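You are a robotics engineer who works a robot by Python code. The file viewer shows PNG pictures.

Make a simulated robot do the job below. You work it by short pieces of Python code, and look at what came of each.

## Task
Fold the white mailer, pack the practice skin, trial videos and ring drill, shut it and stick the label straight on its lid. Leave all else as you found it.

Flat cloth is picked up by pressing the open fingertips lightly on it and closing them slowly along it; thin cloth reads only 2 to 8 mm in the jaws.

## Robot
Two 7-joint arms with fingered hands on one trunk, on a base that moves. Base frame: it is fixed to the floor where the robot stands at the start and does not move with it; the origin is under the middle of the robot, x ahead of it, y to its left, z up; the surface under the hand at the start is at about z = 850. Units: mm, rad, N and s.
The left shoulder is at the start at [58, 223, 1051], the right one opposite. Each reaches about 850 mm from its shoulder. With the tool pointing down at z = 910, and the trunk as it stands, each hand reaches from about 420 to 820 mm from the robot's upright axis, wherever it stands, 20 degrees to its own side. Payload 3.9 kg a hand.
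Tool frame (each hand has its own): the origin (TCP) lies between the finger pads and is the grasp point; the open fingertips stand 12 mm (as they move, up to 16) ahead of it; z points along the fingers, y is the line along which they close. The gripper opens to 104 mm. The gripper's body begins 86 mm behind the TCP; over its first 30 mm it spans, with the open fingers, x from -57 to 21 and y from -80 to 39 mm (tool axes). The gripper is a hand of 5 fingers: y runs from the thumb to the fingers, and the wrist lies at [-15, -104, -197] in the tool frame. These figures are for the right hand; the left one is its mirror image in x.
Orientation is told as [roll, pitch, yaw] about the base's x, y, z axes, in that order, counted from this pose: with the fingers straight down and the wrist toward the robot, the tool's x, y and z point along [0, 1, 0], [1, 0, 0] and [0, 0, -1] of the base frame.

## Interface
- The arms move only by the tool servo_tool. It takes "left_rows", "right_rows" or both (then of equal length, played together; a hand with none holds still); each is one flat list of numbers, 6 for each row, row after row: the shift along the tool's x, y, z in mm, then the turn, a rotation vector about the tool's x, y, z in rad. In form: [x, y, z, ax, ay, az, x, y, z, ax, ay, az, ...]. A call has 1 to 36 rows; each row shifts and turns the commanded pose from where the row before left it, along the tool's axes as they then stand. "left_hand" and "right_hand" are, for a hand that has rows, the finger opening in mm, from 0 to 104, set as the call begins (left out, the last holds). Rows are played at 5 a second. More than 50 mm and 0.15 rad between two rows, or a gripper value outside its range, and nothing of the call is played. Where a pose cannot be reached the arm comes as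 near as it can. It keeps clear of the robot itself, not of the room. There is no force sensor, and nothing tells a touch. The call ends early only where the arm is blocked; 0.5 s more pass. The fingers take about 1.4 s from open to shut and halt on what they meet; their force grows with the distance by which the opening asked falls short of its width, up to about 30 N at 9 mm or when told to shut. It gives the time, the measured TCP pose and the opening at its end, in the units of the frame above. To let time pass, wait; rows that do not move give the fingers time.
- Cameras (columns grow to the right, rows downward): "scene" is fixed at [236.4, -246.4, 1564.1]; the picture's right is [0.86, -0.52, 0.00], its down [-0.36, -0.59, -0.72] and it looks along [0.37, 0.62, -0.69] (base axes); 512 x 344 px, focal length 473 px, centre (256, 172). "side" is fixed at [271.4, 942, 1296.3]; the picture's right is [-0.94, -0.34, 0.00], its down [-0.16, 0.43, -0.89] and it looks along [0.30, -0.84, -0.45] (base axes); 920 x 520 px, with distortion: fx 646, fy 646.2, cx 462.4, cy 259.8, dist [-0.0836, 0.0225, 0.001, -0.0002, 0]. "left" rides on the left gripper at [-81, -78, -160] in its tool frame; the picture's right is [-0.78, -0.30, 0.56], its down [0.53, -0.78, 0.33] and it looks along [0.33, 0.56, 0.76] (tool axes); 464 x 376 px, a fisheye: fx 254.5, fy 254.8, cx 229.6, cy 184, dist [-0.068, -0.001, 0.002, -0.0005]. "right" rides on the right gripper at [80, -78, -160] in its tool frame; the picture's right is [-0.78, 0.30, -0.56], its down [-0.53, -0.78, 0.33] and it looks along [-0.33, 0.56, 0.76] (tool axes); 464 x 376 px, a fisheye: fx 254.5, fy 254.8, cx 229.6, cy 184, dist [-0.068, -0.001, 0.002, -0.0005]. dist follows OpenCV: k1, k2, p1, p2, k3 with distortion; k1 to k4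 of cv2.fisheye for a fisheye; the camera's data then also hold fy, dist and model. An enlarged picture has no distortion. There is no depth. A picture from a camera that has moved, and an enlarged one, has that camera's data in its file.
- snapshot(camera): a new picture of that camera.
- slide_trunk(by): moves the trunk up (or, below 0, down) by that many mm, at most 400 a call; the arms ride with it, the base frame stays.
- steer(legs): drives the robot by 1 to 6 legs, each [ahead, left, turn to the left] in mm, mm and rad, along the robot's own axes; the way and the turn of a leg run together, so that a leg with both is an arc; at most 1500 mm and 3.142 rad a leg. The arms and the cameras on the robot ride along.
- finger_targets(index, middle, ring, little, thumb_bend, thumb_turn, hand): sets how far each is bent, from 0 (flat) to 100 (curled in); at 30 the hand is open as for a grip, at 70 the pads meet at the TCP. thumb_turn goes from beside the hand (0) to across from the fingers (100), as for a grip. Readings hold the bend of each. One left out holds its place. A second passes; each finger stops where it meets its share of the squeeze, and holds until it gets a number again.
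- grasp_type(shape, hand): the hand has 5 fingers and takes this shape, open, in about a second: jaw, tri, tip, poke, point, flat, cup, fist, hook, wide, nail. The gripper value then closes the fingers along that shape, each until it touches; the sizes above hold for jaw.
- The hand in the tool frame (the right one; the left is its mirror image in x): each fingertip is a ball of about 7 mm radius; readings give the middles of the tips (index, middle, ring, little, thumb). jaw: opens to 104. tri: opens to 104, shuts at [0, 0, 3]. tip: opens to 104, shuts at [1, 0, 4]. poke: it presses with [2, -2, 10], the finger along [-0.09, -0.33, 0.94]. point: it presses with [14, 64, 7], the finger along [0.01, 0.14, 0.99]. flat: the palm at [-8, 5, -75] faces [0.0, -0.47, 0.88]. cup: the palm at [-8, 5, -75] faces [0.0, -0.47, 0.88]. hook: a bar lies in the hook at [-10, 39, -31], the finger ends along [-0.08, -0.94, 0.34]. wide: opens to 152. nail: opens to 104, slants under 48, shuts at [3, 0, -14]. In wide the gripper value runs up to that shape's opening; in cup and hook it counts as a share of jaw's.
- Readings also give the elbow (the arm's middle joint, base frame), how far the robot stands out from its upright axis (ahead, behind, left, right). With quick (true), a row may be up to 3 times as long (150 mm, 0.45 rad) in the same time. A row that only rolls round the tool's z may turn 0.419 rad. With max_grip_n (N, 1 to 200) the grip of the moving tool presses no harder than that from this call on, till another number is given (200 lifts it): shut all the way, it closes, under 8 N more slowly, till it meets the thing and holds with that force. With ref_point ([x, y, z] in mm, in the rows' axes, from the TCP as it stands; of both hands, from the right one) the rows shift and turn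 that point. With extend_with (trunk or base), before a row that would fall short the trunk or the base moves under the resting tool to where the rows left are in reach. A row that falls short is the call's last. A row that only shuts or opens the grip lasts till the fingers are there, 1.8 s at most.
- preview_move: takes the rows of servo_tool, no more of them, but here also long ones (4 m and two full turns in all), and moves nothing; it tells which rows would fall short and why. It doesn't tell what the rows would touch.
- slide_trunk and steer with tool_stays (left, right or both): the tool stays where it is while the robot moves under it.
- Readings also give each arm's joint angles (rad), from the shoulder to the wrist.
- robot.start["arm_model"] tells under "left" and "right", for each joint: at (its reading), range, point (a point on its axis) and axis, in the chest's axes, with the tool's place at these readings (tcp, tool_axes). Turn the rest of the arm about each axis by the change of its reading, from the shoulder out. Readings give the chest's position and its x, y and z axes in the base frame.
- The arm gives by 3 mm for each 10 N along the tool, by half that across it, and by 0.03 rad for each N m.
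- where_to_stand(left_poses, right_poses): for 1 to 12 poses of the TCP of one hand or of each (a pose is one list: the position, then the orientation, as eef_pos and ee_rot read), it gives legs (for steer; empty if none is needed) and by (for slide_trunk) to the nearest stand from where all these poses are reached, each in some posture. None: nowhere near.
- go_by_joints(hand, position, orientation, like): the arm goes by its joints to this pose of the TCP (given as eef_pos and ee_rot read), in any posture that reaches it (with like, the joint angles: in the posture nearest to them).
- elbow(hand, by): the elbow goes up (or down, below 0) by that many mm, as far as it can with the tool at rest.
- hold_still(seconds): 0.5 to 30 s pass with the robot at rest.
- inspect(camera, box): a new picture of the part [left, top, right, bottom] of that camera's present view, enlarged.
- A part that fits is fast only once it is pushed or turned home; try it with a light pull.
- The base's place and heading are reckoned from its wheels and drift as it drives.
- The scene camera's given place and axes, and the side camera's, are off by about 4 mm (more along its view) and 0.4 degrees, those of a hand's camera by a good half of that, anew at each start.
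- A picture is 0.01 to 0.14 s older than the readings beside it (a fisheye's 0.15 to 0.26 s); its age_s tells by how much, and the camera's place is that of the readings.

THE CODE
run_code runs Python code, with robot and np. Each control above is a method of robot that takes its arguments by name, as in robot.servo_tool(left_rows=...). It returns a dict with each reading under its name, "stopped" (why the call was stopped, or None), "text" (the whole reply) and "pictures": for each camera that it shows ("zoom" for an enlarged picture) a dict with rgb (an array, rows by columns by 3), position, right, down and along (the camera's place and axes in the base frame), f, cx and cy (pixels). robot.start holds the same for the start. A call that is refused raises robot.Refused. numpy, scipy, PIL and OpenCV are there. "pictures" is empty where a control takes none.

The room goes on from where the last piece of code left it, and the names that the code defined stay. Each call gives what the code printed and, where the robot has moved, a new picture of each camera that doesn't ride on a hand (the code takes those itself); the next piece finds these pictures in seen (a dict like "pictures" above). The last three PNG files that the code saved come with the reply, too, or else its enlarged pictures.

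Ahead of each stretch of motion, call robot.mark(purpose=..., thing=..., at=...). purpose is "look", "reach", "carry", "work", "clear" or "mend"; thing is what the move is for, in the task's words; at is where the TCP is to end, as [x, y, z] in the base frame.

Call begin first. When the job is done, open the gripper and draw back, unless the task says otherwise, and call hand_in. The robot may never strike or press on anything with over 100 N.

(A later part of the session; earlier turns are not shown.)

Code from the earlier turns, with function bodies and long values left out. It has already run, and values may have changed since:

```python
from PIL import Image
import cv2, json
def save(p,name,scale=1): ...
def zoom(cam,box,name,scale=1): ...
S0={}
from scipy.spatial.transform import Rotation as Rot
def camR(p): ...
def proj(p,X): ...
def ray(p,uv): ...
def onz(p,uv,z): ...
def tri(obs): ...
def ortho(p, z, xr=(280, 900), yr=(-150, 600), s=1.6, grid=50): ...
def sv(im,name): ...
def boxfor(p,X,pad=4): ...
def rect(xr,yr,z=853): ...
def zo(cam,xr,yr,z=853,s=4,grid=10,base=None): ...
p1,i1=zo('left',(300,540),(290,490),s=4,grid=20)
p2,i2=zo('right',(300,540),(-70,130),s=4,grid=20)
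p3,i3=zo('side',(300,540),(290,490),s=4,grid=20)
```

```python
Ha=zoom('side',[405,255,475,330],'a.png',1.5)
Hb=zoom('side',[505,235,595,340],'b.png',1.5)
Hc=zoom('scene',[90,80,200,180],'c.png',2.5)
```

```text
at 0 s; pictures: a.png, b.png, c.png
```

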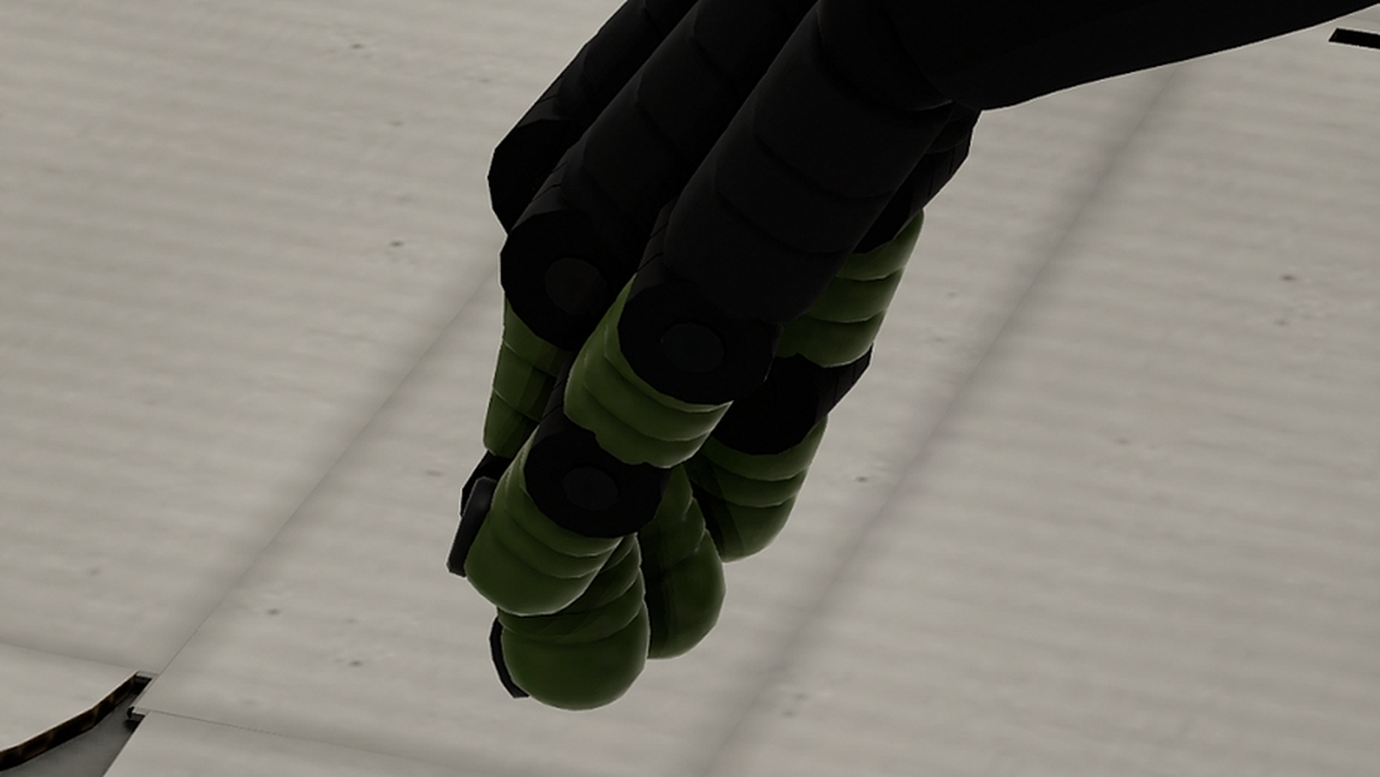

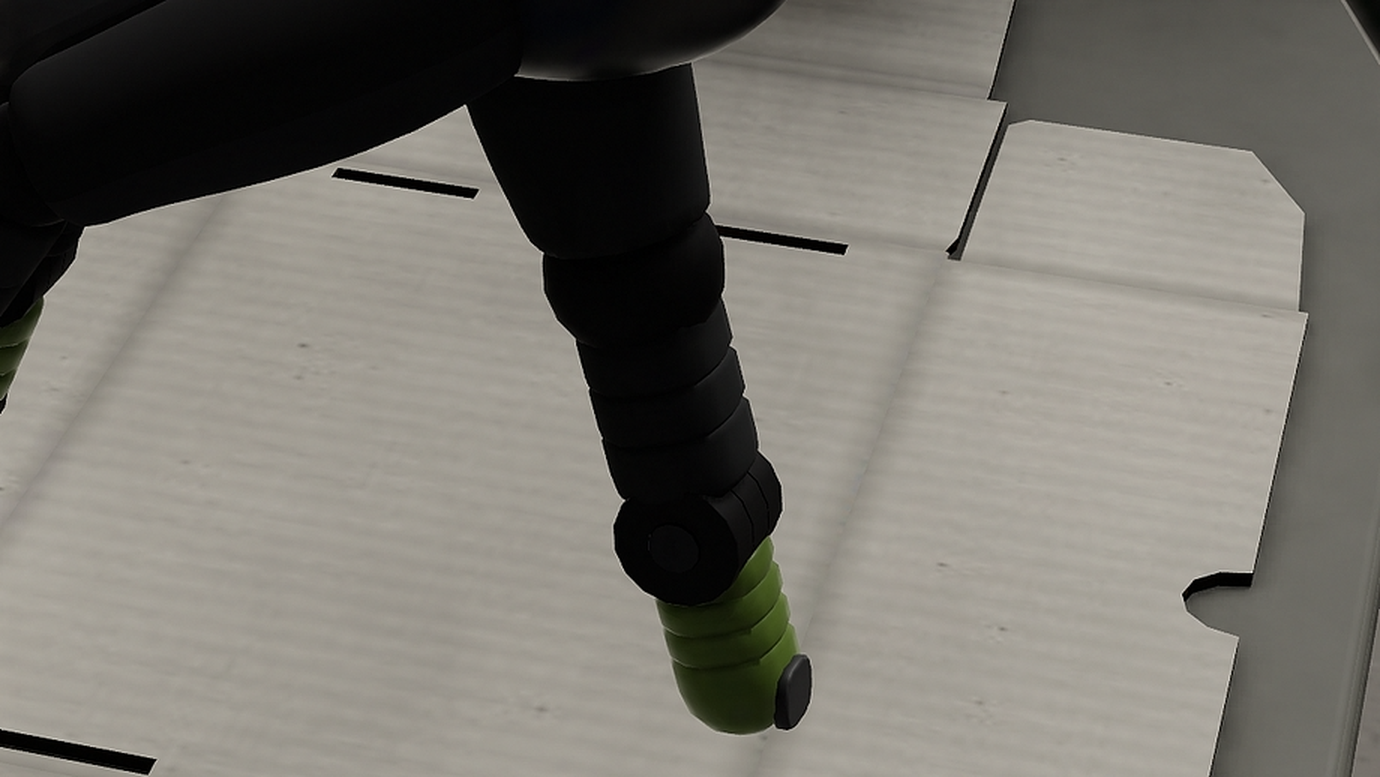

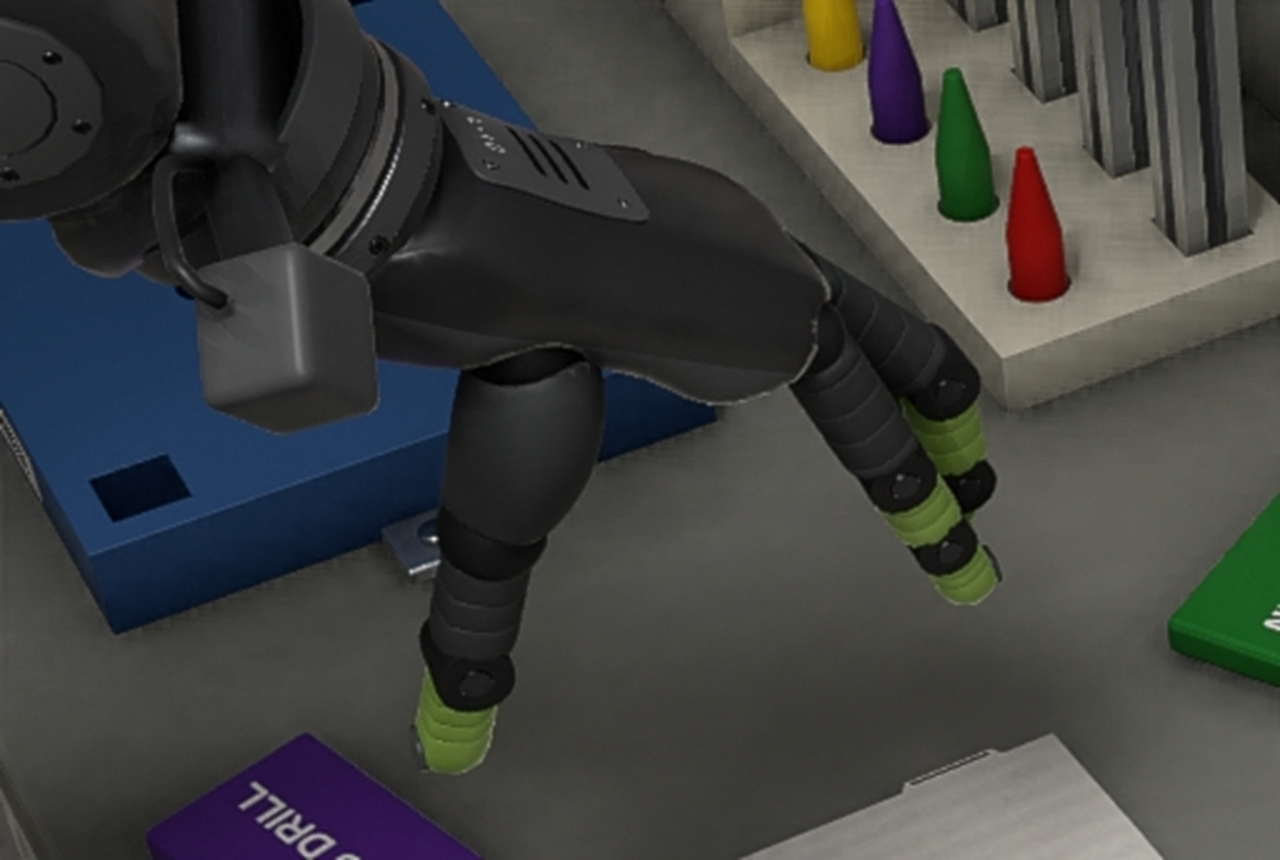

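```python
R0=np.array([[0,1,0],[1,0,0],[0,0,-1.]]).T
def rpy2R(rpy): return Rot.from_euler('xyz',rpy).as_matrix()@R0
def R2rpy(R): return Rot.from_matrix(R@R0.T).as_euler('xyz')
st=robot.start
PL=np.array(st['left_eef_pos']); RL=rpy2R(st['left_ee_rot'])
def onplane(p,uv,o,n):
    d=ray(p,uv); c=np.array(p['position']); t=((np.array(o)-c)@n)/(d@n); return c+d*t[:,None]
def toolpt(p,uv,xt):
    X=onplane(p,uv,PL+RL[:,0]*xt,RL[:,0]); return np.round((X-PL)@RL,1)
for n,uv,xt in [('iMCP',(825,340),-12),('iPIP',(905,485),-14),('iDIP',(950,550),-13),('itip',(965,576),-5.6),('tIP',(476,683),-9),('ttip',(455,738),0),('tMCP',(493,535),0),('tCMC',(535,360),0),('mPIP',(955,385),2),('mDIP',(978,488),3)]:
    print(n,toolpt(Hc,np.array(uv)/2.5,xt))
for n,uv,xt in [('lPIP',(692,346),51),('lDIP',(592,486),50),('ltip',(530,552),42.7),('rPIP',(574,283),36),('rtip',(576,640),27.9),('lnail0',(455,570),42.7),('lnail1',(485,482),42.7),('rnail',(517,695),28)]:
    print(n,toolpt(Ha,np.array(uv)/1.5,xt))
for n,uv,xt in [('tIP',(673,547),9),('ttip',(735,672),0),('tMCP',(633,275),0),('tCMC',(580,60),0),('tnail0',(790,728),0),('tnail1',(800,657),0)]:
    print(n,toolpt(Hb,np.array(uv)/1.5,xt))
print(st['text'][-300:])
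help(robot)
```

```text
iMCP [[-12.   29.  -77.7]]
iPIP [[-14.   40.9 -34.7]]
iDIP [[-13.   49.4 -11.7]]
itip [[-5.6 54.7  3.8]]
tIP [[ -9.  -57.9 -19.1]]
ttip [[ -0.  -63.4   1.4]]
tMCP [[  0.  -45.2 -48. ]]
tCMC [[  0.  -28.5 -87.5]]
mPIP [[  2.   61.2 -43.3]]
mDIP [[  3.   63.7 -12.1]]
lPIP [[ 51.   38.  -50.6]]
lDIP [[ 50.   48.1 -34.1]]
ltip [[ 42.7  57.5 -21.3]]
rPIP [[ 36.   55.3 -45.7]]
rtip [[27.9 59.7 -2.8]]
lnail0 [[ 42.7  64.9 -17.9]]
lnail1 [[ 42.7  61.6 -27.7]]
rnail [[28.  65.8  4.5]]
tIP [[  9.  -51.  -23.3]]
ttip [[ -0.  -58.3  -1. ]]
tMCP [[ -0.  -42.  -55.5]]
tCMC [[  0.  -33.8 -83.6]]
tnail0 [[  0.  -65.9   5.8]]
tnail1 [[  0.  -66.4  -5. ]]
909, -1.566]
right_elbow: [372.5, -308.6, 1079.2]
trunk travel left (down, up): [-175.0, 216.0]
robot x, y, heading: [2.0, -1.2, 0.001]
stands out: [513.0, 424.0, 606.0, 371.0]
chest position: [20.1, 1.3, 1055.3]
chest axes: [[0.9858, -0.0003, -0.1679], [0.0, 1.0, -0.0018], [0.1679, 0.0018, 0.9858]]
Help on Robot in module __main__ object:

class Robot(builtins.object)
 |  Methods defined here:
 |
 |  __getattr__(self, name)
 |
 |  __init__(self)
 |      Initialize self.  See help(type(self)) for accurate signature.
 |
 |  ----------------------------------------------------------------------
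 |  Data descriptors defined here:
 |
 |  __dict__
 |      dictionary for instance variables
 |
 |  __weakref__
 |      list of weak references to the object
 |
 |  ----------------------------------------------------------------------
 |  Data and other attributes defined here:
 |
 |  Refused = <class '__main__.Refused'>
at 0 s; pictures: none, as the robot has not moved
```

```python
from scipy.optimize import least_squares
AM=st['arm_model']
def rotm(a,t):
    a=np.asarray(a,float); a=a/np.linalg.norm(a); K=np.array([[0,-a[2],a[1]],[a[2],0,-a[0]],[-a[1],a[0],0]])
    return np.eye(3)+np.sin(t)*K+(1-np.cos(t))*K@K
def fk(h,q,ch):
    m=AM[h]; R=np.array(ch[1]); t=np.array(ch[0],float); pts=[]; axs=[]
    for i in range(7):
        p=np.array(m['point'][i]); a=np.array(m['axis'][i])
        pts.append(R@p+t); axs.append(R@a)
        Ri=rotm(a,q[i]-m['at'][i]); t=t+R@(p-Ri@p); R=R@Ri
    return R@np.array(m['tcp'])+t, R@np.array(m['tool_axes']).T, np.array(pts), np.array(axs)
def chest(r): return (np.array(r['chest position']),np.array(r['chest axes']).T)
CH0=chest(st)
for h in ['left','right']:
    P,R,pts,_=fk(h,st[h+'_joint angles'],CH0); print(h,P.round(1),R2rpy(R).round(3)); print(pts.round(0))
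def ik(h,P,R,ch,q0,w=0.02,iters=80):
    rg=np.array(AM[h]['range']); q=np.array(q0,float); mid=rg.mean(1); half=(rg[:,1]-rg[:,0])/2
    for it in range(iters):
        p,Rr,pts,axs=fk(h,q,ch)
        e=np.r_[(P-p)/300,Rot.from_matrix(R@Rr.T).as_rotvec()]
        J=np.r_[np.cross(axs,p-pts).T/300,axs.T]
        Ji=J.T@np.linalg.inv(J@J.T+1e-4*np.eye(6))
        s=(q-mid)/half; g=-(s**5)/half
        dq=Ji@e+(np.eye(7)-np.linalg.pinv(J)@J)@g*(0.5 if it<iters-8 else 0)
        dq*=min(1,0.3/(np.abs(dq).max()+1e-9)); q=np.clip(q+dq,rg[:,0],rg[:,1])
    p,Rr,pts,_=fk(h,q,ch)
    return q,np.linalg.norm(P-p),np.linalg.norm(Rot.from_matrix(R@Rr.T).as_rotvec()),np.min(np.minimum(q-rg[:,0],rg[:,1]-q)),pts
D=np.radians
def ori(yaw=0,pitch=0,roll=0): # deg; pitch>0: fingers point ahead (tool +y side)
    return rpy2R([D(roll),-D(pitch),D(yaw)])
QL=np.array(st['left_joint angles']); QR=np.array([0.536,1.201,-0.314,2.073,-1.262,1.752,-0.365])
print(fk('right',QR,CH0)[0])
tests=[('right',[245,130,860],ori(0)),('right',[255,100,860],ori(30)),('right',[400,130,910],ori(20)),('left',[480,290,860],ori(-60)),('left',[460,320,860],ori(-90)),('left',[454,540,860],ori(-90)),('left',[454,330,1010],ori(-90)),('right',[454,-120,860],ori(90)),('right',[740,50,860],ori(90)),('right',[690,90,860],ori(0)),('right',[560,100,1080],ori(45)),('right',[720,-50,925],ori(0,70)),('left',[612,498,860],ori(-60)),('left',[335,525,860],ori(15))]
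for x0 in [-50,-120,-190]:
  for dz in [0,100,200]:
    ch=(CH0[0]+[x0,210,dz],CH0[1]); out=[]
    for h,P,R in tests:
        q,ep,er,mg,pts=ik(h,np.array(P,float),R,ch,QL if h=='left' else QR)
        out.append('%.2f'%mg if ep<2 and er<.02 else ' X  ')
    print(x0,dz,' '.join(out))
```

```text
left [420.  426.7 965.1] [ 0.001 -0.002  0.001]
[[  58.  153. 1049.]
 [  58.  222. 1049.]
 [  71.  314. 1016.]
 [ 116.  530.  951.]
 [ 187.  514. 1019.]
 [ 315.  441. 1162.]
 [ 348.  441. 1118.]]
right [436.1  -4.6 965.2] [ 0.001 -0.001  0.001]
[[  58. -154. 1049.]
 [  58. -224. 1049.]
 [ 151. -254. 1056.]
 [ 374. -308. 1078.]
 [ 373. -214. 1108.]
 [ 331.  -20. 1162.]
 [ 365.  -20. 1118.]]
[ 341.75993538 -253.69478035  820.22248537]
-50 0  X    X   0.30 0.76 0.69 0.48 0.52 0.57  X   0.61  X    X   0.63 0.01
-50 100  X    X   0.29 0.81 0.77 0.58 0.64 0.68  X   0.65  X    X   0.71 0.07
-50 200 0.06  X   0.27 0.95 0.83 0.64 0.73 0.76  X   0.53  X    X   0.50 0.25
-120 0 0.02 0.02 0.55 0.81 0.62 0.41 0.45 0.50  X    X    X    X    X   0.24
-120 100 0.08 0.08 0.55 0.89 0.70 0.49 0.57 0.60  X    X    X    X    X   0.29
-120 200 0.07 0.06 0.40 0.81 0.77 0.54 0.67 0.65  X    X    X    X    X   0.45
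-190 0 0.24 0.26 0.70 0.75 0.51  X   0.30  X    X    X    X    X    X   0.50
-190 100 0.29 0.31 0.77 0.71 0.56  X   0.46  X    X    X    X    X    X   0.54
-190 200 0.15 0.23 0.57 0.60  X    X   0.56  X    X    X    X    X    X   0.69
at 0 s; pictures: none, as the robot has not moved
```

```python
QR0=np.array(st['right_joint angles'])
print(fk('right',QL,CH0)[0])
np.set_printoptions(precision=2,suppress=True,linewidth=170)
for x0,dz in [(-50,100),(-120,100),(-120,200)]:
    ch=(CH0[0]+[x0,210,dz],CH0[1]); print('---',x0,dz)
    for h,P,R in tests+[('right',[454,100,860],ori(90)),('right',[454,130,860],ori(60)),('right',[454,90,1010],ori(90))]:
        s=''
        for q0 in ([QL] if h=='left' else [QL,QR0]):
            q,ep,er,mg,pts=ik(h,np.array(P,float),R,ch,q0)
            s+=' | %s %.2f %s el %s'%('ok' if ep<2 and er<.02 else 'NO',mg,q,pts[3].round(0))
        print(h[0],P,np.degrees(R2rpy(R)).round(0),s)
```

```text
30.]  | NO 0.00 [ 0.88  0.92 -1.21  2.51  0.47 -1.47  1.  ] el [ 152. -264.  993.] | NO 0.00 [ 1.28  0.96 -1.63  2.51 -2.68  1.36 -1.91] el [ 190. -271. 1059.]
r [400, 130, 910] [ 0.  0. 20.]  | ok 0.29 [ 1.5   0.73 -1.46  2.22  0.81 -1.36  1.17] el [ 258. -218. 1091.] | ok 0.29 [ 1.71  0.73 -1.7   2.22 -2.29  1.24 -1.86] el [ 265. -218. 1140.]
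l [480, 290, 860] [  0.   0. -60.]  | ok 0.81 [ 1.17  0.64 -1.07  1.71  1.23 -1.11 -0.15] el [ 244.  614. 1011.]
l [460, 320, 860] [  0.   0. -90.]  | ok 0.77 [ 1.24  0.67 -1.12  1.56  1.66 -1.24 -0.85] el [ 247.  623. 1030.]
l [454, 540, 860] [  0.   0. -90.]  | ok 0.58 [ 1.18  1.02 -1.    1.36  1.91 -1.43 -1.36] el [ 172.  702. 1059.]
l [454, 330, 1010] [  0.   0. -90.]  | ok 0.64 [ 1.61  0.74 -1.2   1.62  1.9  -1.36 -0.71] el [ 262.  639. 1123.]
r [454, -120, 860] [ 0.  0. 90.]  | ok 0.58 [ 1.18  1.02 -1.    1.36  1.9  -1.43 -1.35] el [ 172. -283. 1059.] | NO 0.00 [ 1.09  0.78 -0.63  1.16 -1.52  1.66 -3.  ] el [ 210. -235. 1015.]
r [740, 50, 860] [ 0.  0. 90.]  | NO 0.30 [ 1.5   0.16 -0.78  0.33  1.3  -1.55 -1.52] el [ 328.  -51. 1086.] | NO 0.00 [ 1.61  0.07 -1.12  0.09 -1.43  1.53 -3.  ] el [ 334.  -19. 1115.]
r [690, 90, 860] [0. 0. 0.]  | ok 0.61 [ 1.4   0.21 -1.1   0.84  0.7  -1.08  0.62] el [ 317.  -64. 1050.] | ok 0.65 [ 1.65  0.25 -1.75  0.84 -1.96  0.86 -2.33] el [ 329.  -75. 1118.]
r [560, 100, 1080] [ 0.  0. 45.]  | ok 0.72 [ 1.79  0.59 -1.24  1.41  1.53 -1.29  0.04] el [ 291. -179. 1171.] | NO 0.00 [ 1.86  0.6  -1.35  1.41 -1.54  1.22 -3.  ] el [ 287. -183. 1187.]
r [720, -50, 925] [  0. -70.   0.]  | ok 0.52 [ 0.72  0.12 -0.03  1.12 -0.03  0.2   0.15] el [196. -53. 883.] | NO 0.00 [ 1.82  0.21 -2.57  1.24 -2.86  1.33 -0.09] el [ 331.  -71. 1158.]
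l [612, 498, 860] [  0.   0. -60.]  | ok 0.71 [ 1.31  0.58 -0.84  0.81  1.53 -1.29 -1.03] el [ 270.  600. 1045.]
l [335, 525, 860] [ 0.  0. 15.]  | ok 0.07 [ 0.34  1.33 -0.48  2.45  0.57 -1.35  1.29] el [  40.  749. 1067.]
r [454, 100, 860] [ 0.  0. 90.]  | ok 0.78 [ 1.24  0.68 -1.12  1.59  1.65 -1.23 -0.83] el [ 245. -206. 1029.] | NO 0.00 [ 1.2   0.61 -1.01  1.52 -1.55  1.32 -3.  ] el [ 253. -187. 1015.]
r [454, 130, 860] [ 0.  0. 60.]  | ok 0.70 [ 1.15  0.68 -1.08  1.82  1.19 -1.11 -0.07] el [ 234. -206. 1009.] | NO 0.00 [ 1.73  0.73 -1.85  1.82 -1.7   0.65 -3.  ] el [ 265. -218. 1141.]
r [454, 90, 1010] [ 0.  0. 90.]  | ok 0.64 [ 1.61  0.73 -1.2   1.62  1.9  -1.36 -0.7 ] el [ 262. -219. 1123.] | NO 0.00 [ 1.35  0.55 -0.75  1.57 -1.51  1.65 -3.  ] el [ 279. -174. 1055.]
--- -120 100
r [245, 130, 860] [0. 0. 0.]  | ok 0.08 [ 1.56  0.57 -1.81  2.43  0.61 -1.68  1.89] el [ 219. -175. 1095.] | ok 0.08 [ 1.81  0.5  -2.05  2.43 -2.46  1.54 -1.06] el [ 235. -154. 1161.]
r [255, 100, 860] [ 0.  0. 30.]  | ok 0.08 [ 1.01  0.89 -1.19  2.44  0.63 -1.35  0.9 ] el [ 108. -257. 1009.] | ok 0.08 [ 1.37  0.94 -1.57  2.44 -2.51  1.21 -2.04] el [ 134. -266. 1073.]
r [400, 130, 910] [ 0.  0. 20.]  | ok 0.55 [ 1.45  0.67 -1.36  1.97  0.85 -1.29  0.96] el [ 198. -201. 1077.] | ok 0.55 [ 1.73  0.68 -1.7   1.97 -2.2   1.11 -2.02] el [ 206. -203. 1145.]
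l [480, 290, 860] [  0.   0. -60.]  | ok 0.89 [ 1.25  0.5  -1.05  1.37  1.31 -1.12 -0.36] el [ 204.  574. 1019.]
l [460, 320, 860] [  0.   0. -90.]  | ok 0.70 [ 1.33  0.51 -1.12  1.19  1.7  -1.3  -1.04] el [ 213.  575. 1040.]
l [454, 540, 860] [  0.   0. -90.]  | ok 0.49 [ 1.35  0.79 -1.09  0.95  1.88 -1.51 -1.5 ] el [ 166.  653. 1065.]
l [454, 330, 1010] [  0.   0. -90.]  | ok 0.57 [ 1.65  0.57 -1.21  1.25  1.9  -1.43 -0.89] el [ 223.  594. 1130.]
r [454, -120, 860] [ 0.  0. 90.]  | ok 0.50 [ 1.35  0.79 -1.09  0.95  1.88 -1.51 -1.5 ] el [ 166. -234. 1065.] | NO 0.00 [ 1.51  0.44 -0.97  0.24 -1.47  1.64 -3.  ] el [ 236. -140. 1091.]
r [740, 50, 860] [ 0.  0. 90.]  | NO 0.30 [ 1.51  0.15 -0.79  0.33  1.23 -1.55 -1.51] el [ 259.  -48. 1090.] | NO 0.13 [ 1.55  0.19 -1.1   0.36 -1.39  1.54 -2.88] el [ 259.  -57. 1096.]
r [690, 90, 860] [0. 0. 0.]  | NO 0.37 [ 1.49  0.03 -1.2   0.4   0.85 -0.9   0.45] el [ 258.   -6. 1077.] | NO 0.33 [ 1.58  0.05 -1.73  0.39 -1.74  0.8  -2.67] el [ 262.  -12. 1096.]
r [560, 100, 1080] [ 0.  0. 45.]  | ok 0.70 [ 1.78  0.39 -1.17  0.99  1.5  -1.31 -0.21] el [ 248. -121. 1171.] | NO 0.00 [ 1.84  0.4  -1.28  0.97 -1.55  1.26 -3.  ] el [ 246. -123. 1185.]
r [720, -50, 925] [  0. -70.   0.]  | ok 0.50 [ 1.06  0.11 -0.1   0.53  0.05  0.45  0.1 ] el [203. -48. 959.] | NO 0.00 [ 1.58  0.12 -2.57  0.65 -2.86  1.04 -0.01] el [ 258.  -41. 1080.]
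l [612, 498, 860] [  0.   0. -60.]  | NO 0.04 [ 1.56  0.26 -0.65  0.08  1.3  -1.31 -1.4 ] el [ 256.  505. 1109.]
l [335, 525, 860] [ 0.  0. 15.]  | ok 0.29 [ 0.74  1.2  -0.77  2.22  0.63 -1.36  1.18] el [  22.  732. 1046.]
r [454, 100, 860] [ 0.  0. 90.]  | ok 0.71 [ 1.32  0.52 -1.12  1.22  1.69 -1.3  -1.02] el [ 210. -161. 1039.] | NO 0.00 [ 1.31  0.4  -0.99  1.06 -1.55  1.39 -3.  ] el [ 223. -127. 1032.]
r [454, 130, 860] [ 0.  0. 60.]  | ok 0.89 [ 1.22  0.55 -1.06  1.5   1.28 -1.11 -0.27] el [ 193. -171. 1015.] | NO 0.00 [ 1.55  0.62 -1.57  1.5  -1.58  0.82 -3.  ] el [ 212. -187. 1097.]
r [454, 90, 1010] [ 0.  0. 90.]  | ok 0.57 [ 1.65  0.57 -1.21  1.25  1.9  -1.43 -0.89] el [ 224. -175. 1130.] | NO 0.00 [ 1.5   0.42 -0.85  1.14 -1.52  1.64 -3.  ] el [ 239. -132. 1091.]
--- -120 200
r [245, 130, 860] [0. 0. 0.]  | ok 0.26 [ 0.23  0.32 -0.77  2.25 -0.2  -1.62  0.8 ] el [ -29. -104.  936.] | ok 0.07 [ 1.48  0.5  -2.1   2.25 -2.79  1.51 -1.1 ] el [ 222. -156. 1165.]
r [255, 100, 860] [ 0.  0. 30.]  | ok 0.26 [ 0.4   0.71 -0.81  2.26  0.35 -1.24  0.53] el [  11. -216. 1001.] | ok 0.06 [ 0.97  0.89 -1.48  2.26 -2.8   1.09 -2.13] el [  98. -256. 1097.]
r [400, 130, 910] [ 0.  0. 20.]  | ok 0.64 [ 1.03  0.59 -1.14  1.87  0.57 -1.25  0.8 ] el [ 158. -181. 1072.] | ok 0.40 [ 1.49  0.65 -1.72  1.87 -2.46  1.01 -1.98] el [ 202. -195. 1178.]
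l [480, 290, 860] [  0.   0. -60.]  | ok 0.81 [ 1.05  0.41 -0.97  1.22  1.2  -1.01 -0.53] el [ 183.  548. 1064.]
l [460, 320, 860] [  0.   0. -90.]  | ok 0.77 [ 1.15  0.41 -1.02  1.01  1.57 -1.24 -1.22] el [ 199.  547. 1087.]
l [454, 540, 860] [  0.   0. -90.]  | ok 0.54 [ 1.17  0.65 -0.92  0.73  1.72 -1.47 -1.69] el [ 172.  618. 1113.]
l [454, 330, 1010] [  0.   0. -90.]  | ok 0.67 [ 1.43  0.57 -1.15  1.26  1.77 -1.34 -0.98] el [ 213.  593. 1169.]
r [454, -120, 860] [ 0.  0. 90.]  | ok 0.54 [ 1.17  0.65 -0.92  0.73  1.72 -1.46 -1.69] el [ 172. -199. 1113.] | NO 0.00 [ 1.42  0.32 -1.03  0.03 -1.43  1.52 -3.  ] el [ 242. -101. 1162.]
r [740, 50, 860] [ 0.  0. 90.]  | NO 0.30 [ 1.38  0.13 -0.8   0.33  1.23 -1.45 -1.57] el [ 249.  -42. 1147.] | NO 0.13 [ 1.41  0.2  -1.1   0.41 -1.36  1.45 -2.87] el [ 248.  -63. 1153.]
r [690, 90, 860] [0. 0. 0.]  | NO 0.36 [ 1.36  0.05 -1.44  0.4   0.92 -0.72  0.59] el [ 244.   -9. 1129.] | NO 0.00 [ 1.37 -0.1  -1.74  0.03 -1.58  0.65 -2.89] el [ 240.   37. 1130.]
r [560, 100, 1080] [ 0.  0. 45.]  | ok 0.80 [ 1.56  0.42 -1.1   1.09  1.36 -1.2  -0.21] el [ 242. -130. 1204.] | NO 0.00 [ 1.7   0.45 -1.38  1.07 -1.57  1.07 -3.  ] el [ 241. -140. 1240.]
r [720, -50, 925] [  0. -70.   0.]  | NO 0.00 [ 1.16  0.07  0.09  0.03 -0.14  0.84  0.1 ] el [ 222.  -38. 1087.] | NO 0.00 [ 1.25  0.09 -2.57  0.33 -2.86  1.08  0.06] el [ 220.  -32. 1082.]
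l [612, 498, 860] [  0.   0. -60.]  | NO 0.00 [ 1.42  0.23 -0.61  0.04  1.31 -1.2  -1.51] el [ 249.  495. 1164.]
l [335, 525, 860] [ 0.  0. 15.]  | ok 0.45 [ 0.27  0.88 -0.41  2.06  0.33 -1.28  0.94] el [ -22.  679. 1037.]
r [454, 100, 860] [ 0.  0. 90.]  | ok 0.77 [ 1.14  0.42 -1.03  1.05  1.57 -1.23 -1.2 ] el [ 196. -133. 1085.] | NO 0.00 [ 1.23  0.29 -1.02  0.76 -1.55  1.27 -3.  ] el [ 222.  -91. 1103.]
r [454, 130, 860] [ 0.  0. 60.]  | ok 0.86 [ 1.01  0.46 -0.97  1.36  1.16 -1.02 -0.44] el [ 169. -145. 1057.] | NO 0.00 [ 1.41  0.55 -1.66  1.34 -1.58  0.64 -3.  ] el [ 212. -168. 1155.]
r [454, 90, 1010] [ 0.  0. 90.]  | ok 0.67 [ 1.43  0.56 -1.15  1.26  1.77 -1.34 -0.97] el [ 214. -173. 1169.] | NO 0.00 [ 1.36  0.43 -0.93  1.12 -1.54  1.48 -3.  ] el [ 225. -137. 1149.]
at 0 s; pictures: none, as the robot has not moved
```

```python
robot.mark(purpose='reach',thing='white mailer',at=[421,430,963])
r=robot.steer(legs=[[-60,210,0]],tool_stays='both'); print(r['text'])
r=robot.slide_trunk(by=130,tool_stays='both'); print(r['text'])
LAST=r
```

```text
t: 5.1
left_eef_pos: [420.4, 426.4, 963.8]
left_ee_rot: [0.001, 0.002, 0.001]
left_width: 103.3
left_shape: jaw
left_bend: [30.0, 30.0, 30.0, 30.0, 30.0, 97.0]
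left_fingertips: [[-5.6, 57.8, 2.9], [10.7, 58.9, 4.2], [27.9, 60.2, -0.3], [42.7, 57.7, -18.9], [0.3, -59.3, 1.6]]
left_joint angles: [1.269, 0.728, -0.543, 2.147, 0.953, -2.007, 0.86]
left_elbow: [227.6, 643.2, 950.2]
right_eef_pos: [436.8, -4.6, 964.2]
right_ee_rot: [0.0, 0.003, -0.001]
right_width: 103.7
right_shape: jaw
right_bend: [30.0, 30.0, 30.0, 30.0, 30.0, 97.0]
right_fingertips: [[5.5, 58.3, 3.5], [-11.3, 58.7, 4.3], [-27.8, 58.4, -0.1], [-43.1, 56.8, -19.9], [0.4, -58.7, 1.8]]
right_joint angles: [1.71, 0.953, -1.14, 2.087, -1.962, 1.632, -2.103]
right_elbow: [204.2, -271.6, 1051.0]
trunk travel left (down, up): [-175.0, 216.0]
robot x, y, heading: [-57.5, 210.4, -0.004]
stands out: [573.0, 424.0, 511.0, 553.0]
chest position: [-39.8, 209.6, 1057.6]
chest axes: [[0.9857, -0.0013, -0.1684], [0.0013, 1.0, 0.0003], [0.1684, -0.0005, 0.9857]]
t: 7.7
left_eef_pos: [421.5, 426.7, 964.1]
left_ee_rot: [0.001, 0.003, -0.001]
left_width: 103.3
left_shape: jaw
left_bend: [30.0, 30.0, 30.0, 30.0, 30.0, 97.0]
left_fingertips: [[-5.6, 57.8, 2.9], [10.7, 58.9, 4.2], [27.9, 60.2, -0.3], [42.7, 57.7, -18.9], [0.3, -59.3, 1.6]]
left_joint angles: [0.836, 0.791, -0.698, 2.063, 0.698, -1.611, 0.826]
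left_elbow: [145.6, 656.4, 1033.6]
right_eef_pos: [436.5, -5.2, 964.1]
right_ee_rot: [-0.002, 0.003, 0.001]
right_width: 103.7
right_shape: jaw
right_bend: [30.0, 30.0, 30.0, 30.0, 30.0, 97.0]
right_fingertips: [[5.5, 58.3, 3.5], [-11.3, 58.7, 4.3], [-27.8, 58.4, -0.1], [-43.1, 56.8, -19.9], [0.4, -58.7, 1.8]]
right_joint angles: [1.354, 0.948, -1.356, 2.002, -2.257, 1.319, -2.056]
right_elbow: [161.5, -268.2, 1141.1]
trunk travel left (down, up): [-305.0, 86.0]
robot x, y, heading: [-57.5, 210.3, -0.004]
stands out: [573.0, 364.0, 525.0, 548.0]
chest position: [-80.9, 207.7, 1191.2]
chest axes: [[0.9996, -0.0013, -0.0297], [0.0013, 1.0, 0.0001], [0.0297, -0.0001, 0.9996]]
at 8 s; pictures: scene, side
```

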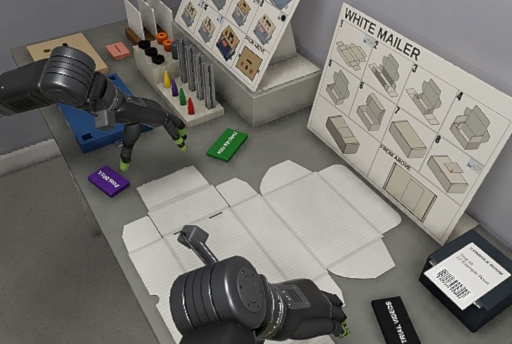

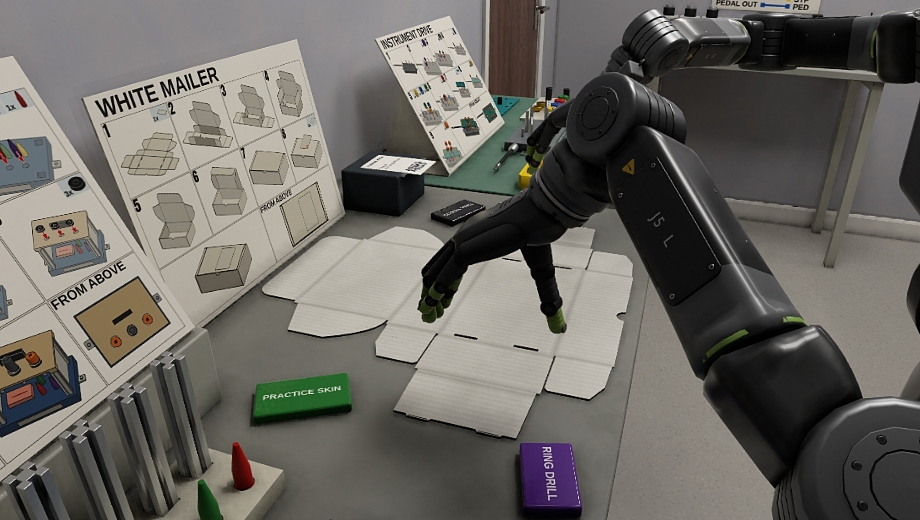

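```python
TZ=850.3; TH=2.5
BOX={'c':np.array([454.2,209.5]),'yaw':D(0.97)}
def BR(): return rotm([0,0,1],BOX['yaw'])
def B(u,v=None,w=None):
    X=np.array(u,float) if v is None else np.array([u,v,w],float)
    return X@BR().T+np.r_[BOX['c'],TZ]
def toB(X): return (np.asarray(X,float)-np.r_[BOX['c'],TZ])@BR()
def hinge(T,pt,ax,deg):
    R=rotm(ax,D(deg)); M=np.eye(4); M[:3,:3]=R; pt=np.array(pt,float); M[:3,3]=pt-R@pt; return T@M
def panels(a):
    g=lambda k:a.get(k,0); h=TH/2; I=np.eye(4); out={}
    def add(n,T,pl): out[n]=(np.c_[np.array(pl,float),np.full(len(pl),h),np.ones(len(pl))]@T.T)[:,:3]
    add('base',I,[(-71.3,-116),(-71.3,116),(71.3,116),(71.3,-116)])
    Tf=hinge(I,[-71.3,0,h],[0,1,0],g('F')); Tb=hinge(I,[71.3,0,h],[0,-1,0],g('B'))
    add('F',Tf,[(-71.3,-113.2),(-143.8,-113.2),(-143.8,113.2),(-71.3,113.2)])
    add('B',Tb,[(71.3,-113.2),(143,-113.2),(143,113.2),(71.3,113.2)])
    Tl=hinge(Tb,[143,0,h],[0,-1,0],g('lid')); add('lid',Tl,[(143,-105),(283,-105),(283,105),(143,105)])
    add('tuck',hinge(Tl,[283,0,h],[0,-1,0],g('tuck')),[(283,-100.5),(330,-100.5),(344,-95),(349,-81),(349,81),(344,95),(330,100.5),(283,100.5)])
    for s,n in [(1,'L'),(-1,'R')]:
        ear=lambda k:[(k*75,s*113.2),(k*75,s*177),(k*79,s*181),(k*126,s*181),(k*139.5,s*155),(k*141.5,s*113.2)]
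        add('eF'+n,hinge(Tf,[0,s*113.2,h],[s,0,0],g('eF'+n)),ear(-1)); add('eB'+n,hinge(Tb,[0,s*113.2,h],[s,0,0],g('eB'+n)),ear(1))
        To=hinge(I,[0,s*116,h],[s,0,0],g('o'+n)); add('o'+n,To,[(-73.5,s*116),(-73.5,s*188.5),(73.5,s*188.5),(73.5,s*116)])
        Ts=hinge(To,[0,s*188.5,h],[s,0,0],g('i'+n)/2); Ti=hinge(Ts,[0,s*194,h],[s,0,0],g('i'+n)/2)
        add('i'+n,Ti,[(-70,s*194),(-66.5,s*265),(66.5,s*265),(70,s*194)])
        add('f'+n,hinge(Tl,[0,s*105,h],[s,0,0],g('f'+n)),[(145,s*105),(147,s*118),(160,s*139),(180,s*156),(204,s*167.5),(256,s*167.5),(277,s*105)])
        for k in (1,-1): add('slot'+n+str(k),I,[(k*23,s*107.8),(k*23,s*112.2),(k*53,s*112.2),(k*53,s*107.8)])
    return out
def overlay(p,a,scale=2,only=None,pts=(),off=(0,0,0),gain=1.0):
    im=cv2.resize(np.clip(np.asarray(p['rgb'])*gain,0,255).astype(np.uint8),None,fx=scale,fy=scale,interpolation=cv2.INTER_CUBIC)
    if a is not None:
      for n,pl in panels(a).items():
        if only and n not in only: continue
        W=B(pl)+off; W=np.vstack([W,W[:1]]); L=np.vstack([np.linspace(W[i],W[i+1],12) for i in range(len(W)-1)])
        uv=proj(p,L)*scale-.5
        if np.abs(uv).max()<2e4: cv2.polylines(im,[np.round(uv*8).astype(np.int32)],False,(255,40,40),1,cv2.LINE_AA,3)
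    for X in pts:
        uv=proj(p,np.array(X))*scale; cv2.circle(im,tuple(np.round(uv).astype(int)),3,(0,255,255),-1)
    return im
def snap(c): return robot.snapshot(camera=c)['pictures'][c]
S1={c:snap(c) for c in ['left','right','scene','side']}
p1,i1=zo('left',(300,540),(290,490),s=4,grid=20,base=S1)
p2,i2=zo('right',(300,540),(-70,130),s=4,grid=20,base=S1)
sv(i1,'a.png');sv(i2,'b.png'); sv(overlay(S1['right'],{},2.5),'c.png')
```

```text
at 8 s; pictures: a.png, b.png, c.png
```

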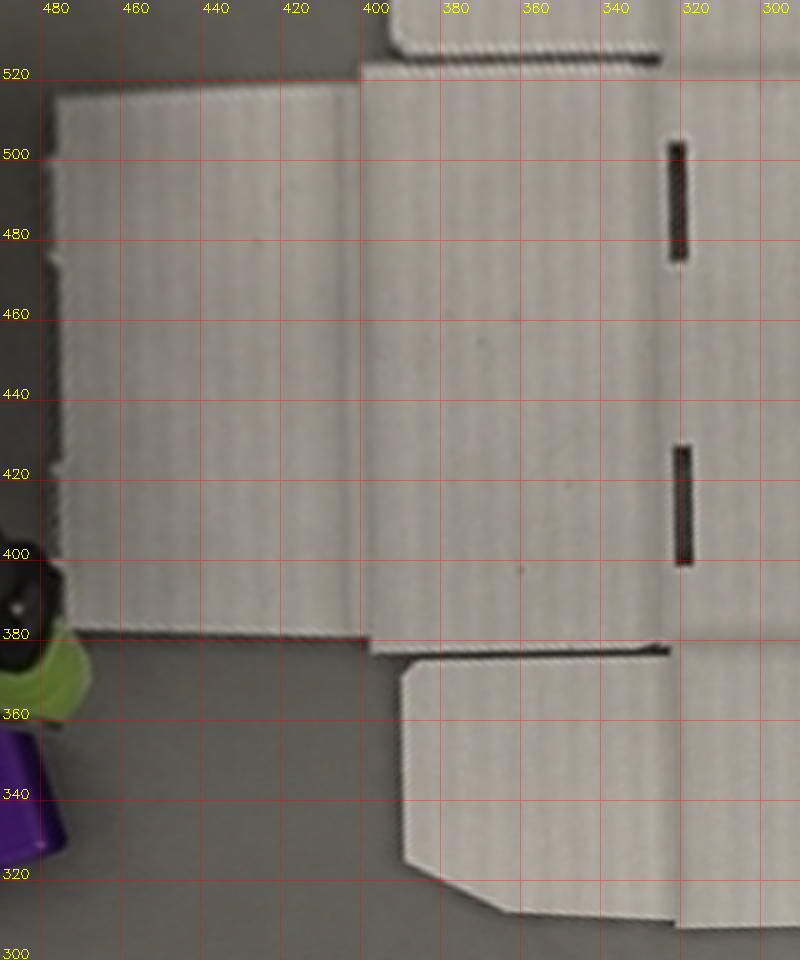

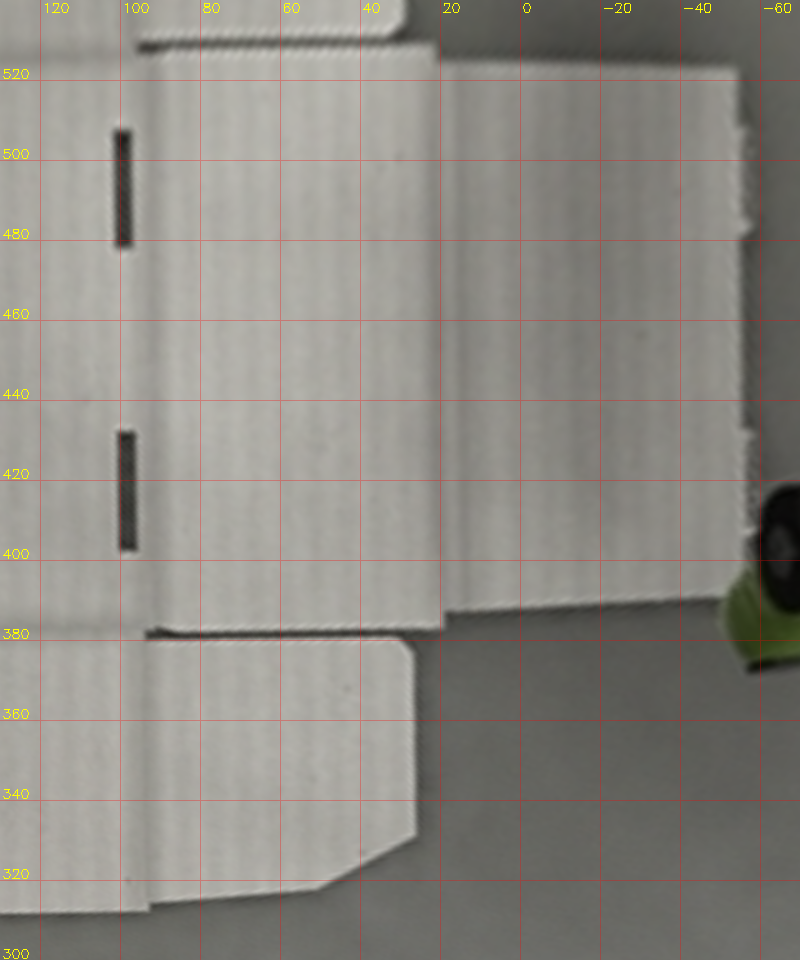

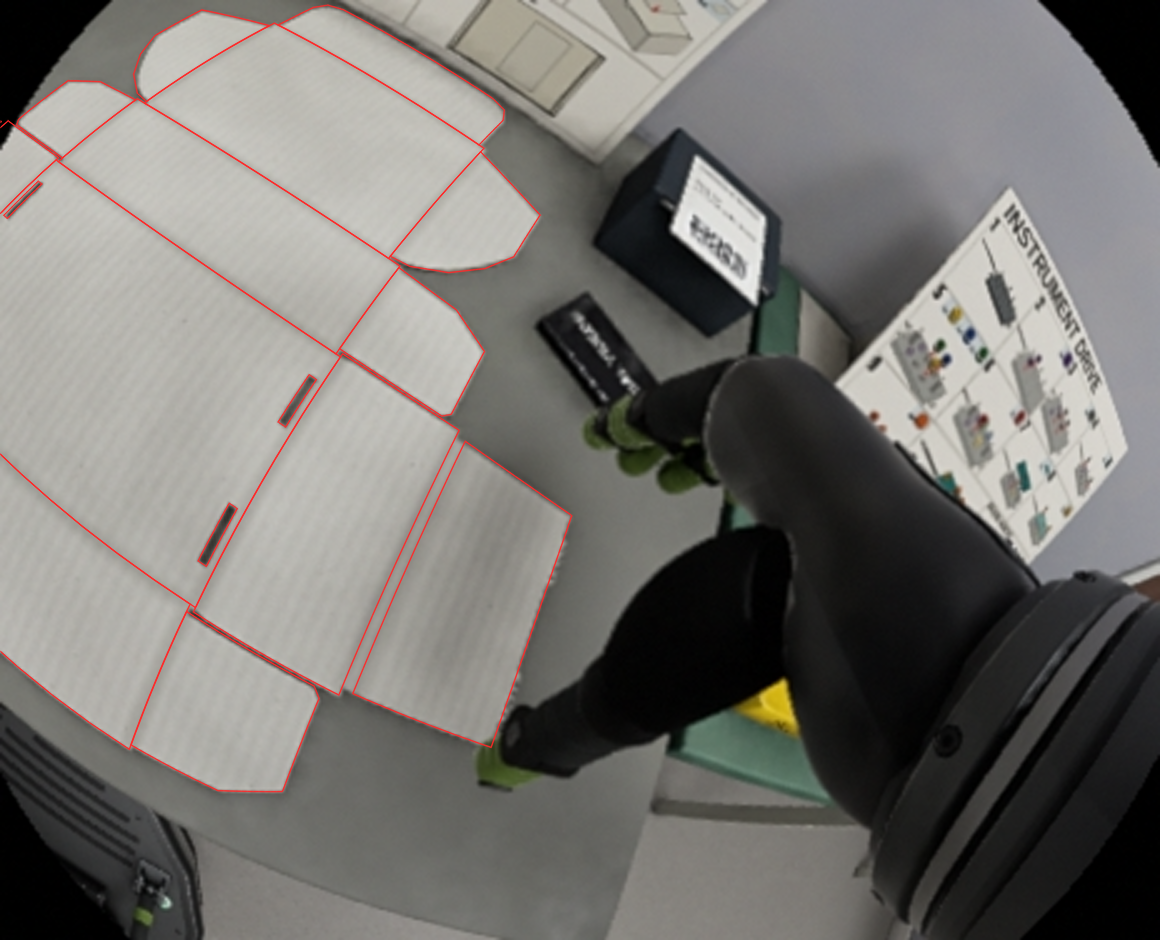

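```python
BOX={'c':np.array([453.6,209.4]),'yaw':D(0.9)}
from scipy.spatial.transform import Slerp
from scipy.interpolate import PchipInterpolator
CMD={}
def meas(h,r=None):
    r=r or LAST; return np.array(r[h+'_eef_pos'],float),rpy2R(r[h+'_ee_rot'])
def sync(h): CMD[h]=meas(h)
sync('left'); sync('right')
def oriB(yaw=0,pitch=0,roll=0): return BR()@ori(yaw,pitch,roll)
def at(X,R,tip=(0,0,0)): return (np.asarray(X,float)-R@np.asarray(tip,float),R)
def tips(h,r=None):
    r=r or LAST; P,R=meas(h,r); return P+np.array(r[h+'_fingertips'])@R.T
def dense(h,wps,step=30,rstep=0.13,start=None,tip=(0,0,0),smooth=True):
    """wps: list of (P,R) or (P,R,step). rows along a smooth path of the point 'tip'."""
    cur=start or CMD[h]; tip=np.array(tip,float); W=[cur]+[w[:2] for w in wps]; ns=[]
    for i,w in enumerate(wps):
        s=w[2] if len(w)>2 else step
        d=max(np.linalg.norm(W[i+1][0]-W[i][0]),np.linalg.norm(W[i+1][0]+W[i+1][1]@tip-W[i][0]-W[i][1]@tip)); a=Rot.from_matrix(W[i][1].T@W[i+1][1]).magnitude()
        ns.append(max(1,int(np.ceil(max(d/s,a/rstep)-1e-6))))
    T=np.r_[0,np.cumsum(ns)]; t=np.arange(1,T[-1]+1); X=np.array([w[0]+w[1]@tip for w in W])
    Xs=PchipInterpolator(T,X)(t) if (smooth and len(W)>2) else np.stack([np.interp(t,T,X[:,k]) for k in range(3)],1)
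    Rs=Slerp(T,Rot.from_matrix(np.array([w[1] for w in W])))(t).as_matrix()
    return [(x-R@tip,R) for x,R in zip(Xs,Rs)]
def rows(cur,path):
    out=[]
    for P,R in path:
        out+=list(cur[1].T@(P-cur[0]))+list(Rot.from_matrix(cur[1].T@R).as_rotvec()); cur=(P,R)
    return [float(x) for x in out]
def brief(r,hs=('left','right')):
    print('t',r['t'],'stopped',r['stopped'])
    for h in hs:
        P,R=meas(h,r); print(' ',h,'box',toB(P).round(1),'rpy',np.degrees(R2rpy(R)).round(1),'meas-cmd',((P-CMD[h][0])@BR()).round(1),np.degrees(Rot.from_matrix(R@CMD[h][1].T).as_rotvec()).round(1),'w',r[h+'_width'],'bend',r[h+'_bend'],'q',np.array(r[h+'_joint angles']))
def play(left=None,right=None,lw=None,rw=None,show=True,**kw):
    global LAST
    ps={h:list(p) for h,p in (('left',left),('right',right)) if p}; n=max(len(p) for p in ps.values())
    for h in ps: ps[h]+= [ps[h][-1]]*(n-len(ps[h]))
    for i in range(0,n,36):
        a=dict(kw)
        for h in ps: a[h+'_rows']=rows(CMD[h],ps[h][i:i+36])
        if i==0:
            if lw is not None: a['left_hand']=lw
            if rw is not None: a['right_hand']=rw
        r=robot.servo_tool(**a); LAST=r
        for h in ps: CMD[h]=ps[h][i:i+36][-1]
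        if r['stopped']: print('STOPPED',r['text']); break
    if show: brief(r,list(ps))
    return r
def prev(left=None,right=None):
    a={}
    ps={h:list(p) for h,p in (('left',left),('right',right)) if p}; n=max(len(p) for p in ps.values())
    for h in ps:
        p=ps[h]+[ps[h][-1]]*(n-len(ps[h])); 
        if n>36: p=[p[int(round(i))] for i in np.linspace(0,n-1,36)]
        a[h+'_rows']=rows(CMD[h],p)
    r=robot.preview_move(**a); print(r['text'][:900]); return r
def fing(h,**k):
    global LAST
    LAST=robot.finger_targets(hand=h,**k); print(h,LAST[h+'_bend'],LAST[h+'_fingertips'],LAST['stopped']); return LAST
def shape(h,s):
    global LAST
    LAST=robot.grasp_type(hand=h,shape=s); print(h,LAST[h+'_bend'],LAST[h+'_fingertips'],LAST['stopped']); return LAST
def tik(h,pose,q0=None,lab=''):
    q,ep,er,mg,pts=ik(h,pose[0],pose[1],chest(LAST),QL if q0 is None else q0)
    print(lab,h,'ok' if ep<2 and er<.02 else 'NO %.0f'%ep,'%.2f'%mg,q,'el',pts[3].round(0),'wr',pts[5].round(0)); return q
for pit,tp in [(8,(14,63,0)),(-20,(10,82,-8)),(-40,(14,100,-22))]:
    for yaw in (0,20):
        tik('right',at(B(-151,-70,7),oriB(yaw,pit),tp),lab=str((pit,yaw)))
        tik('right',at(B(-30,-70,55),oriB(yaw,pit),tp),lab=str((pit,yaw)))
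    tik('right',at(B(0,-274,7),oriB(90,pit),tp),lab='side')
    tik('right',at(B(0,-130,160),oriB(90,pit),tp),lab='side2')
    tik('right',at(B(292,-108,7),oriB(90,pit),tp),lab='tuck')
tik('left',at(B(15,40,12),oriB(-90)))
```

```text
(8, 0) right ok 0.07 [-0.14  0.18 -0.68  2.44 -0.44 -1.55  0.55] el [-83. -62. 867.] wr [ 111.  105. 1029.]
(8, 0) right ok 0.31 [ 0.95  0.6  -1.29  2.2   0.29 -1.64  1.34] el [ 183. -187. 1023.] wr [ 232.  107. 1077.]
(8, 20) right ok 0.04 [ 0.08  0.63 -0.72  2.47  0.07 -1.37  0.63] el [ -14. -199.  918.] wr [ 134.   41. 1029.]
(8, 20) right ok 0.32 [ 0.75  0.74 -1.01  2.19  0.46 -1.3   0.84] el [ 133. -225. 1007.] wr [ 255.   43. 1077.]
side right ok 0.44 [ 1.09  0.68 -0.91  0.7   1.86 -1.57 -1.72] el [ 193. -212. 1071.] wr [ 490. -257. 1029.]
side2 right ok 0.56 [ 1.3   0.71 -1.05  1.22  1.96 -1.45 -1.13] el [ 209. -217. 1123.] wr [ 488. -113. 1182.]
tuck right NO 212 0.04 [ 1.38  0.09 -0.72  0.07  1.33 -1.5  -1.73] el [ 280.  -32. 1132.] wr [ 575.  -57. 1067.]
(-20, 0) right ok 0.17 [ 1.46  0.6  -1.8   2.34  0.98 -1.49  1.79] el [ 236. -186. 1146.] wr [ 194.  110. 1099.]
(-20, 0) right ok 0.54 [ 1.59  0.58 -1.7   1.97  1.21 -1.4   1.42] el [ 243. -180. 1184.] wr [ 315.  112. 1147.]
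(-20, 20) right ok 0.17 [ 1.33  0.76 -1.66  2.34  0.96 -1.42  1.27] el [ 200. -228. 1122.] wr [ 209.   74. 1099.]
(-20, 20) right ok 0.56 [ 1.5   0.68 -1.59  1.95  1.23 -1.35  0.94] el [ 224. -207. 1162.] wr [ 330.   76. 1147.]
side right ok 0.58 [ 1.3   0.8  -1.32  1.1   1.66 -1.43 -1.34] el [ 190. -239. 1123.] wr [ 485. -175. 1099.]
side2 right ok 0.49 [ 1.69  0.64 -1.52  1.28  1.85 -1.51 -0.93] el [ 231. -196. 1215.] wr [ 482.  -31. 1252.]
tuck right NO 195 0.30 [ 1.39  0.1  -0.99  0.33  1.04 -1.52 -1.43] el [ 280.  -34. 1131.] wr [ 580.    4. 1112.]
(-40, 0) right ok 0.36 [ 1.56  0.61 -1.77  2.15  1.47 -1.41  1.53] el [ 236. -190. 1175.] wr [ 260.  107. 1123.]
(-40, 0) right ok 0.55 [ 1.68  0.51 -1.73  1.72  1.67 -1.46  1.17] el [ 251. -162. 1209.] wr [ 381.  109. 1171.]
(-40, 20) right ok 0.39 [ 1.57  0.65 -1.77  2.13  1.48 -1.42  1.12] el [ 229. -201. 1177.] wr [ 273.   94. 1123.]
(-40, 20) right ok 0.53 [ 1.68  0.53 -1.74  1.68  1.66 -1.48  0.76] el [ 249. -167. 1210.] wr [ 394.   96. 1171.]
side right ok 0.53 [ 1.48  0.74 -1.58  1.2   1.47 -1.48 -1.12] el [ 210. -224. 1159.] wr [ 488. -108. 1123.]
side2 right ok 0.39 [ 1.87  0.48 -1.77  1.23  1.78 -1.62 -0.86] el [ 247. -151. 1266.] wr [ 485.   36. 1276.]
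tuck right NO 197 0.30 [ 1.44  0.04 -1.16  0.33  0.85 -1.57 -1.32] el [ 283.  -13. 1146.] wr [ 579.   49. 1131.]
 left ok 0.78 [ 1.11  0.38 -1.12  1.19  1.57 -1.21 -0.95] el [ 237.  534. 1054.] wr [ 481.  354. 1060.]
at 8 s; pictures: none, as the robot has not moved
```

```python
robot.mark(purpose='reach',thing='white mailer, front wall',at=[230,130,960])
fing('right',index=0,middle=72,ring=72,little=72)
T=tips('right'); print(T)
pa=zoom('side',boxfor(S1['side'],[T[0]+d for d in ([-90,0,90],[30,0,-30])]),'a.png',1.3)
pb=zoom('scene',boxfor(S1['scene'],[T[0]+d for d in ([-90,0,90],[30,0,-30],[40,0,40])]),'b.png',2)
save(snap('right'),'c.png',2)
```

```text
right [10.0, 72.0, 72.0, 72.0, 33.0, 97.0] [[10.3, 84.2, -10.3], [-10.7, 3.1, 0.4], [-26.5, 3.2, -3.8], [-41.0, 5.4, -14.5], [0.4, -58.7, 1.8]] None
[[518.82   5.94 975.9 ]
 [437.69 -15.   965.32]
 [437.78 -30.8  969.55]
 [439.97 -45.28 980.28]
 [375.9   -3.84 963.96]]
at 10 s; pictures: scene, side, a.png, b.png, c.png
```

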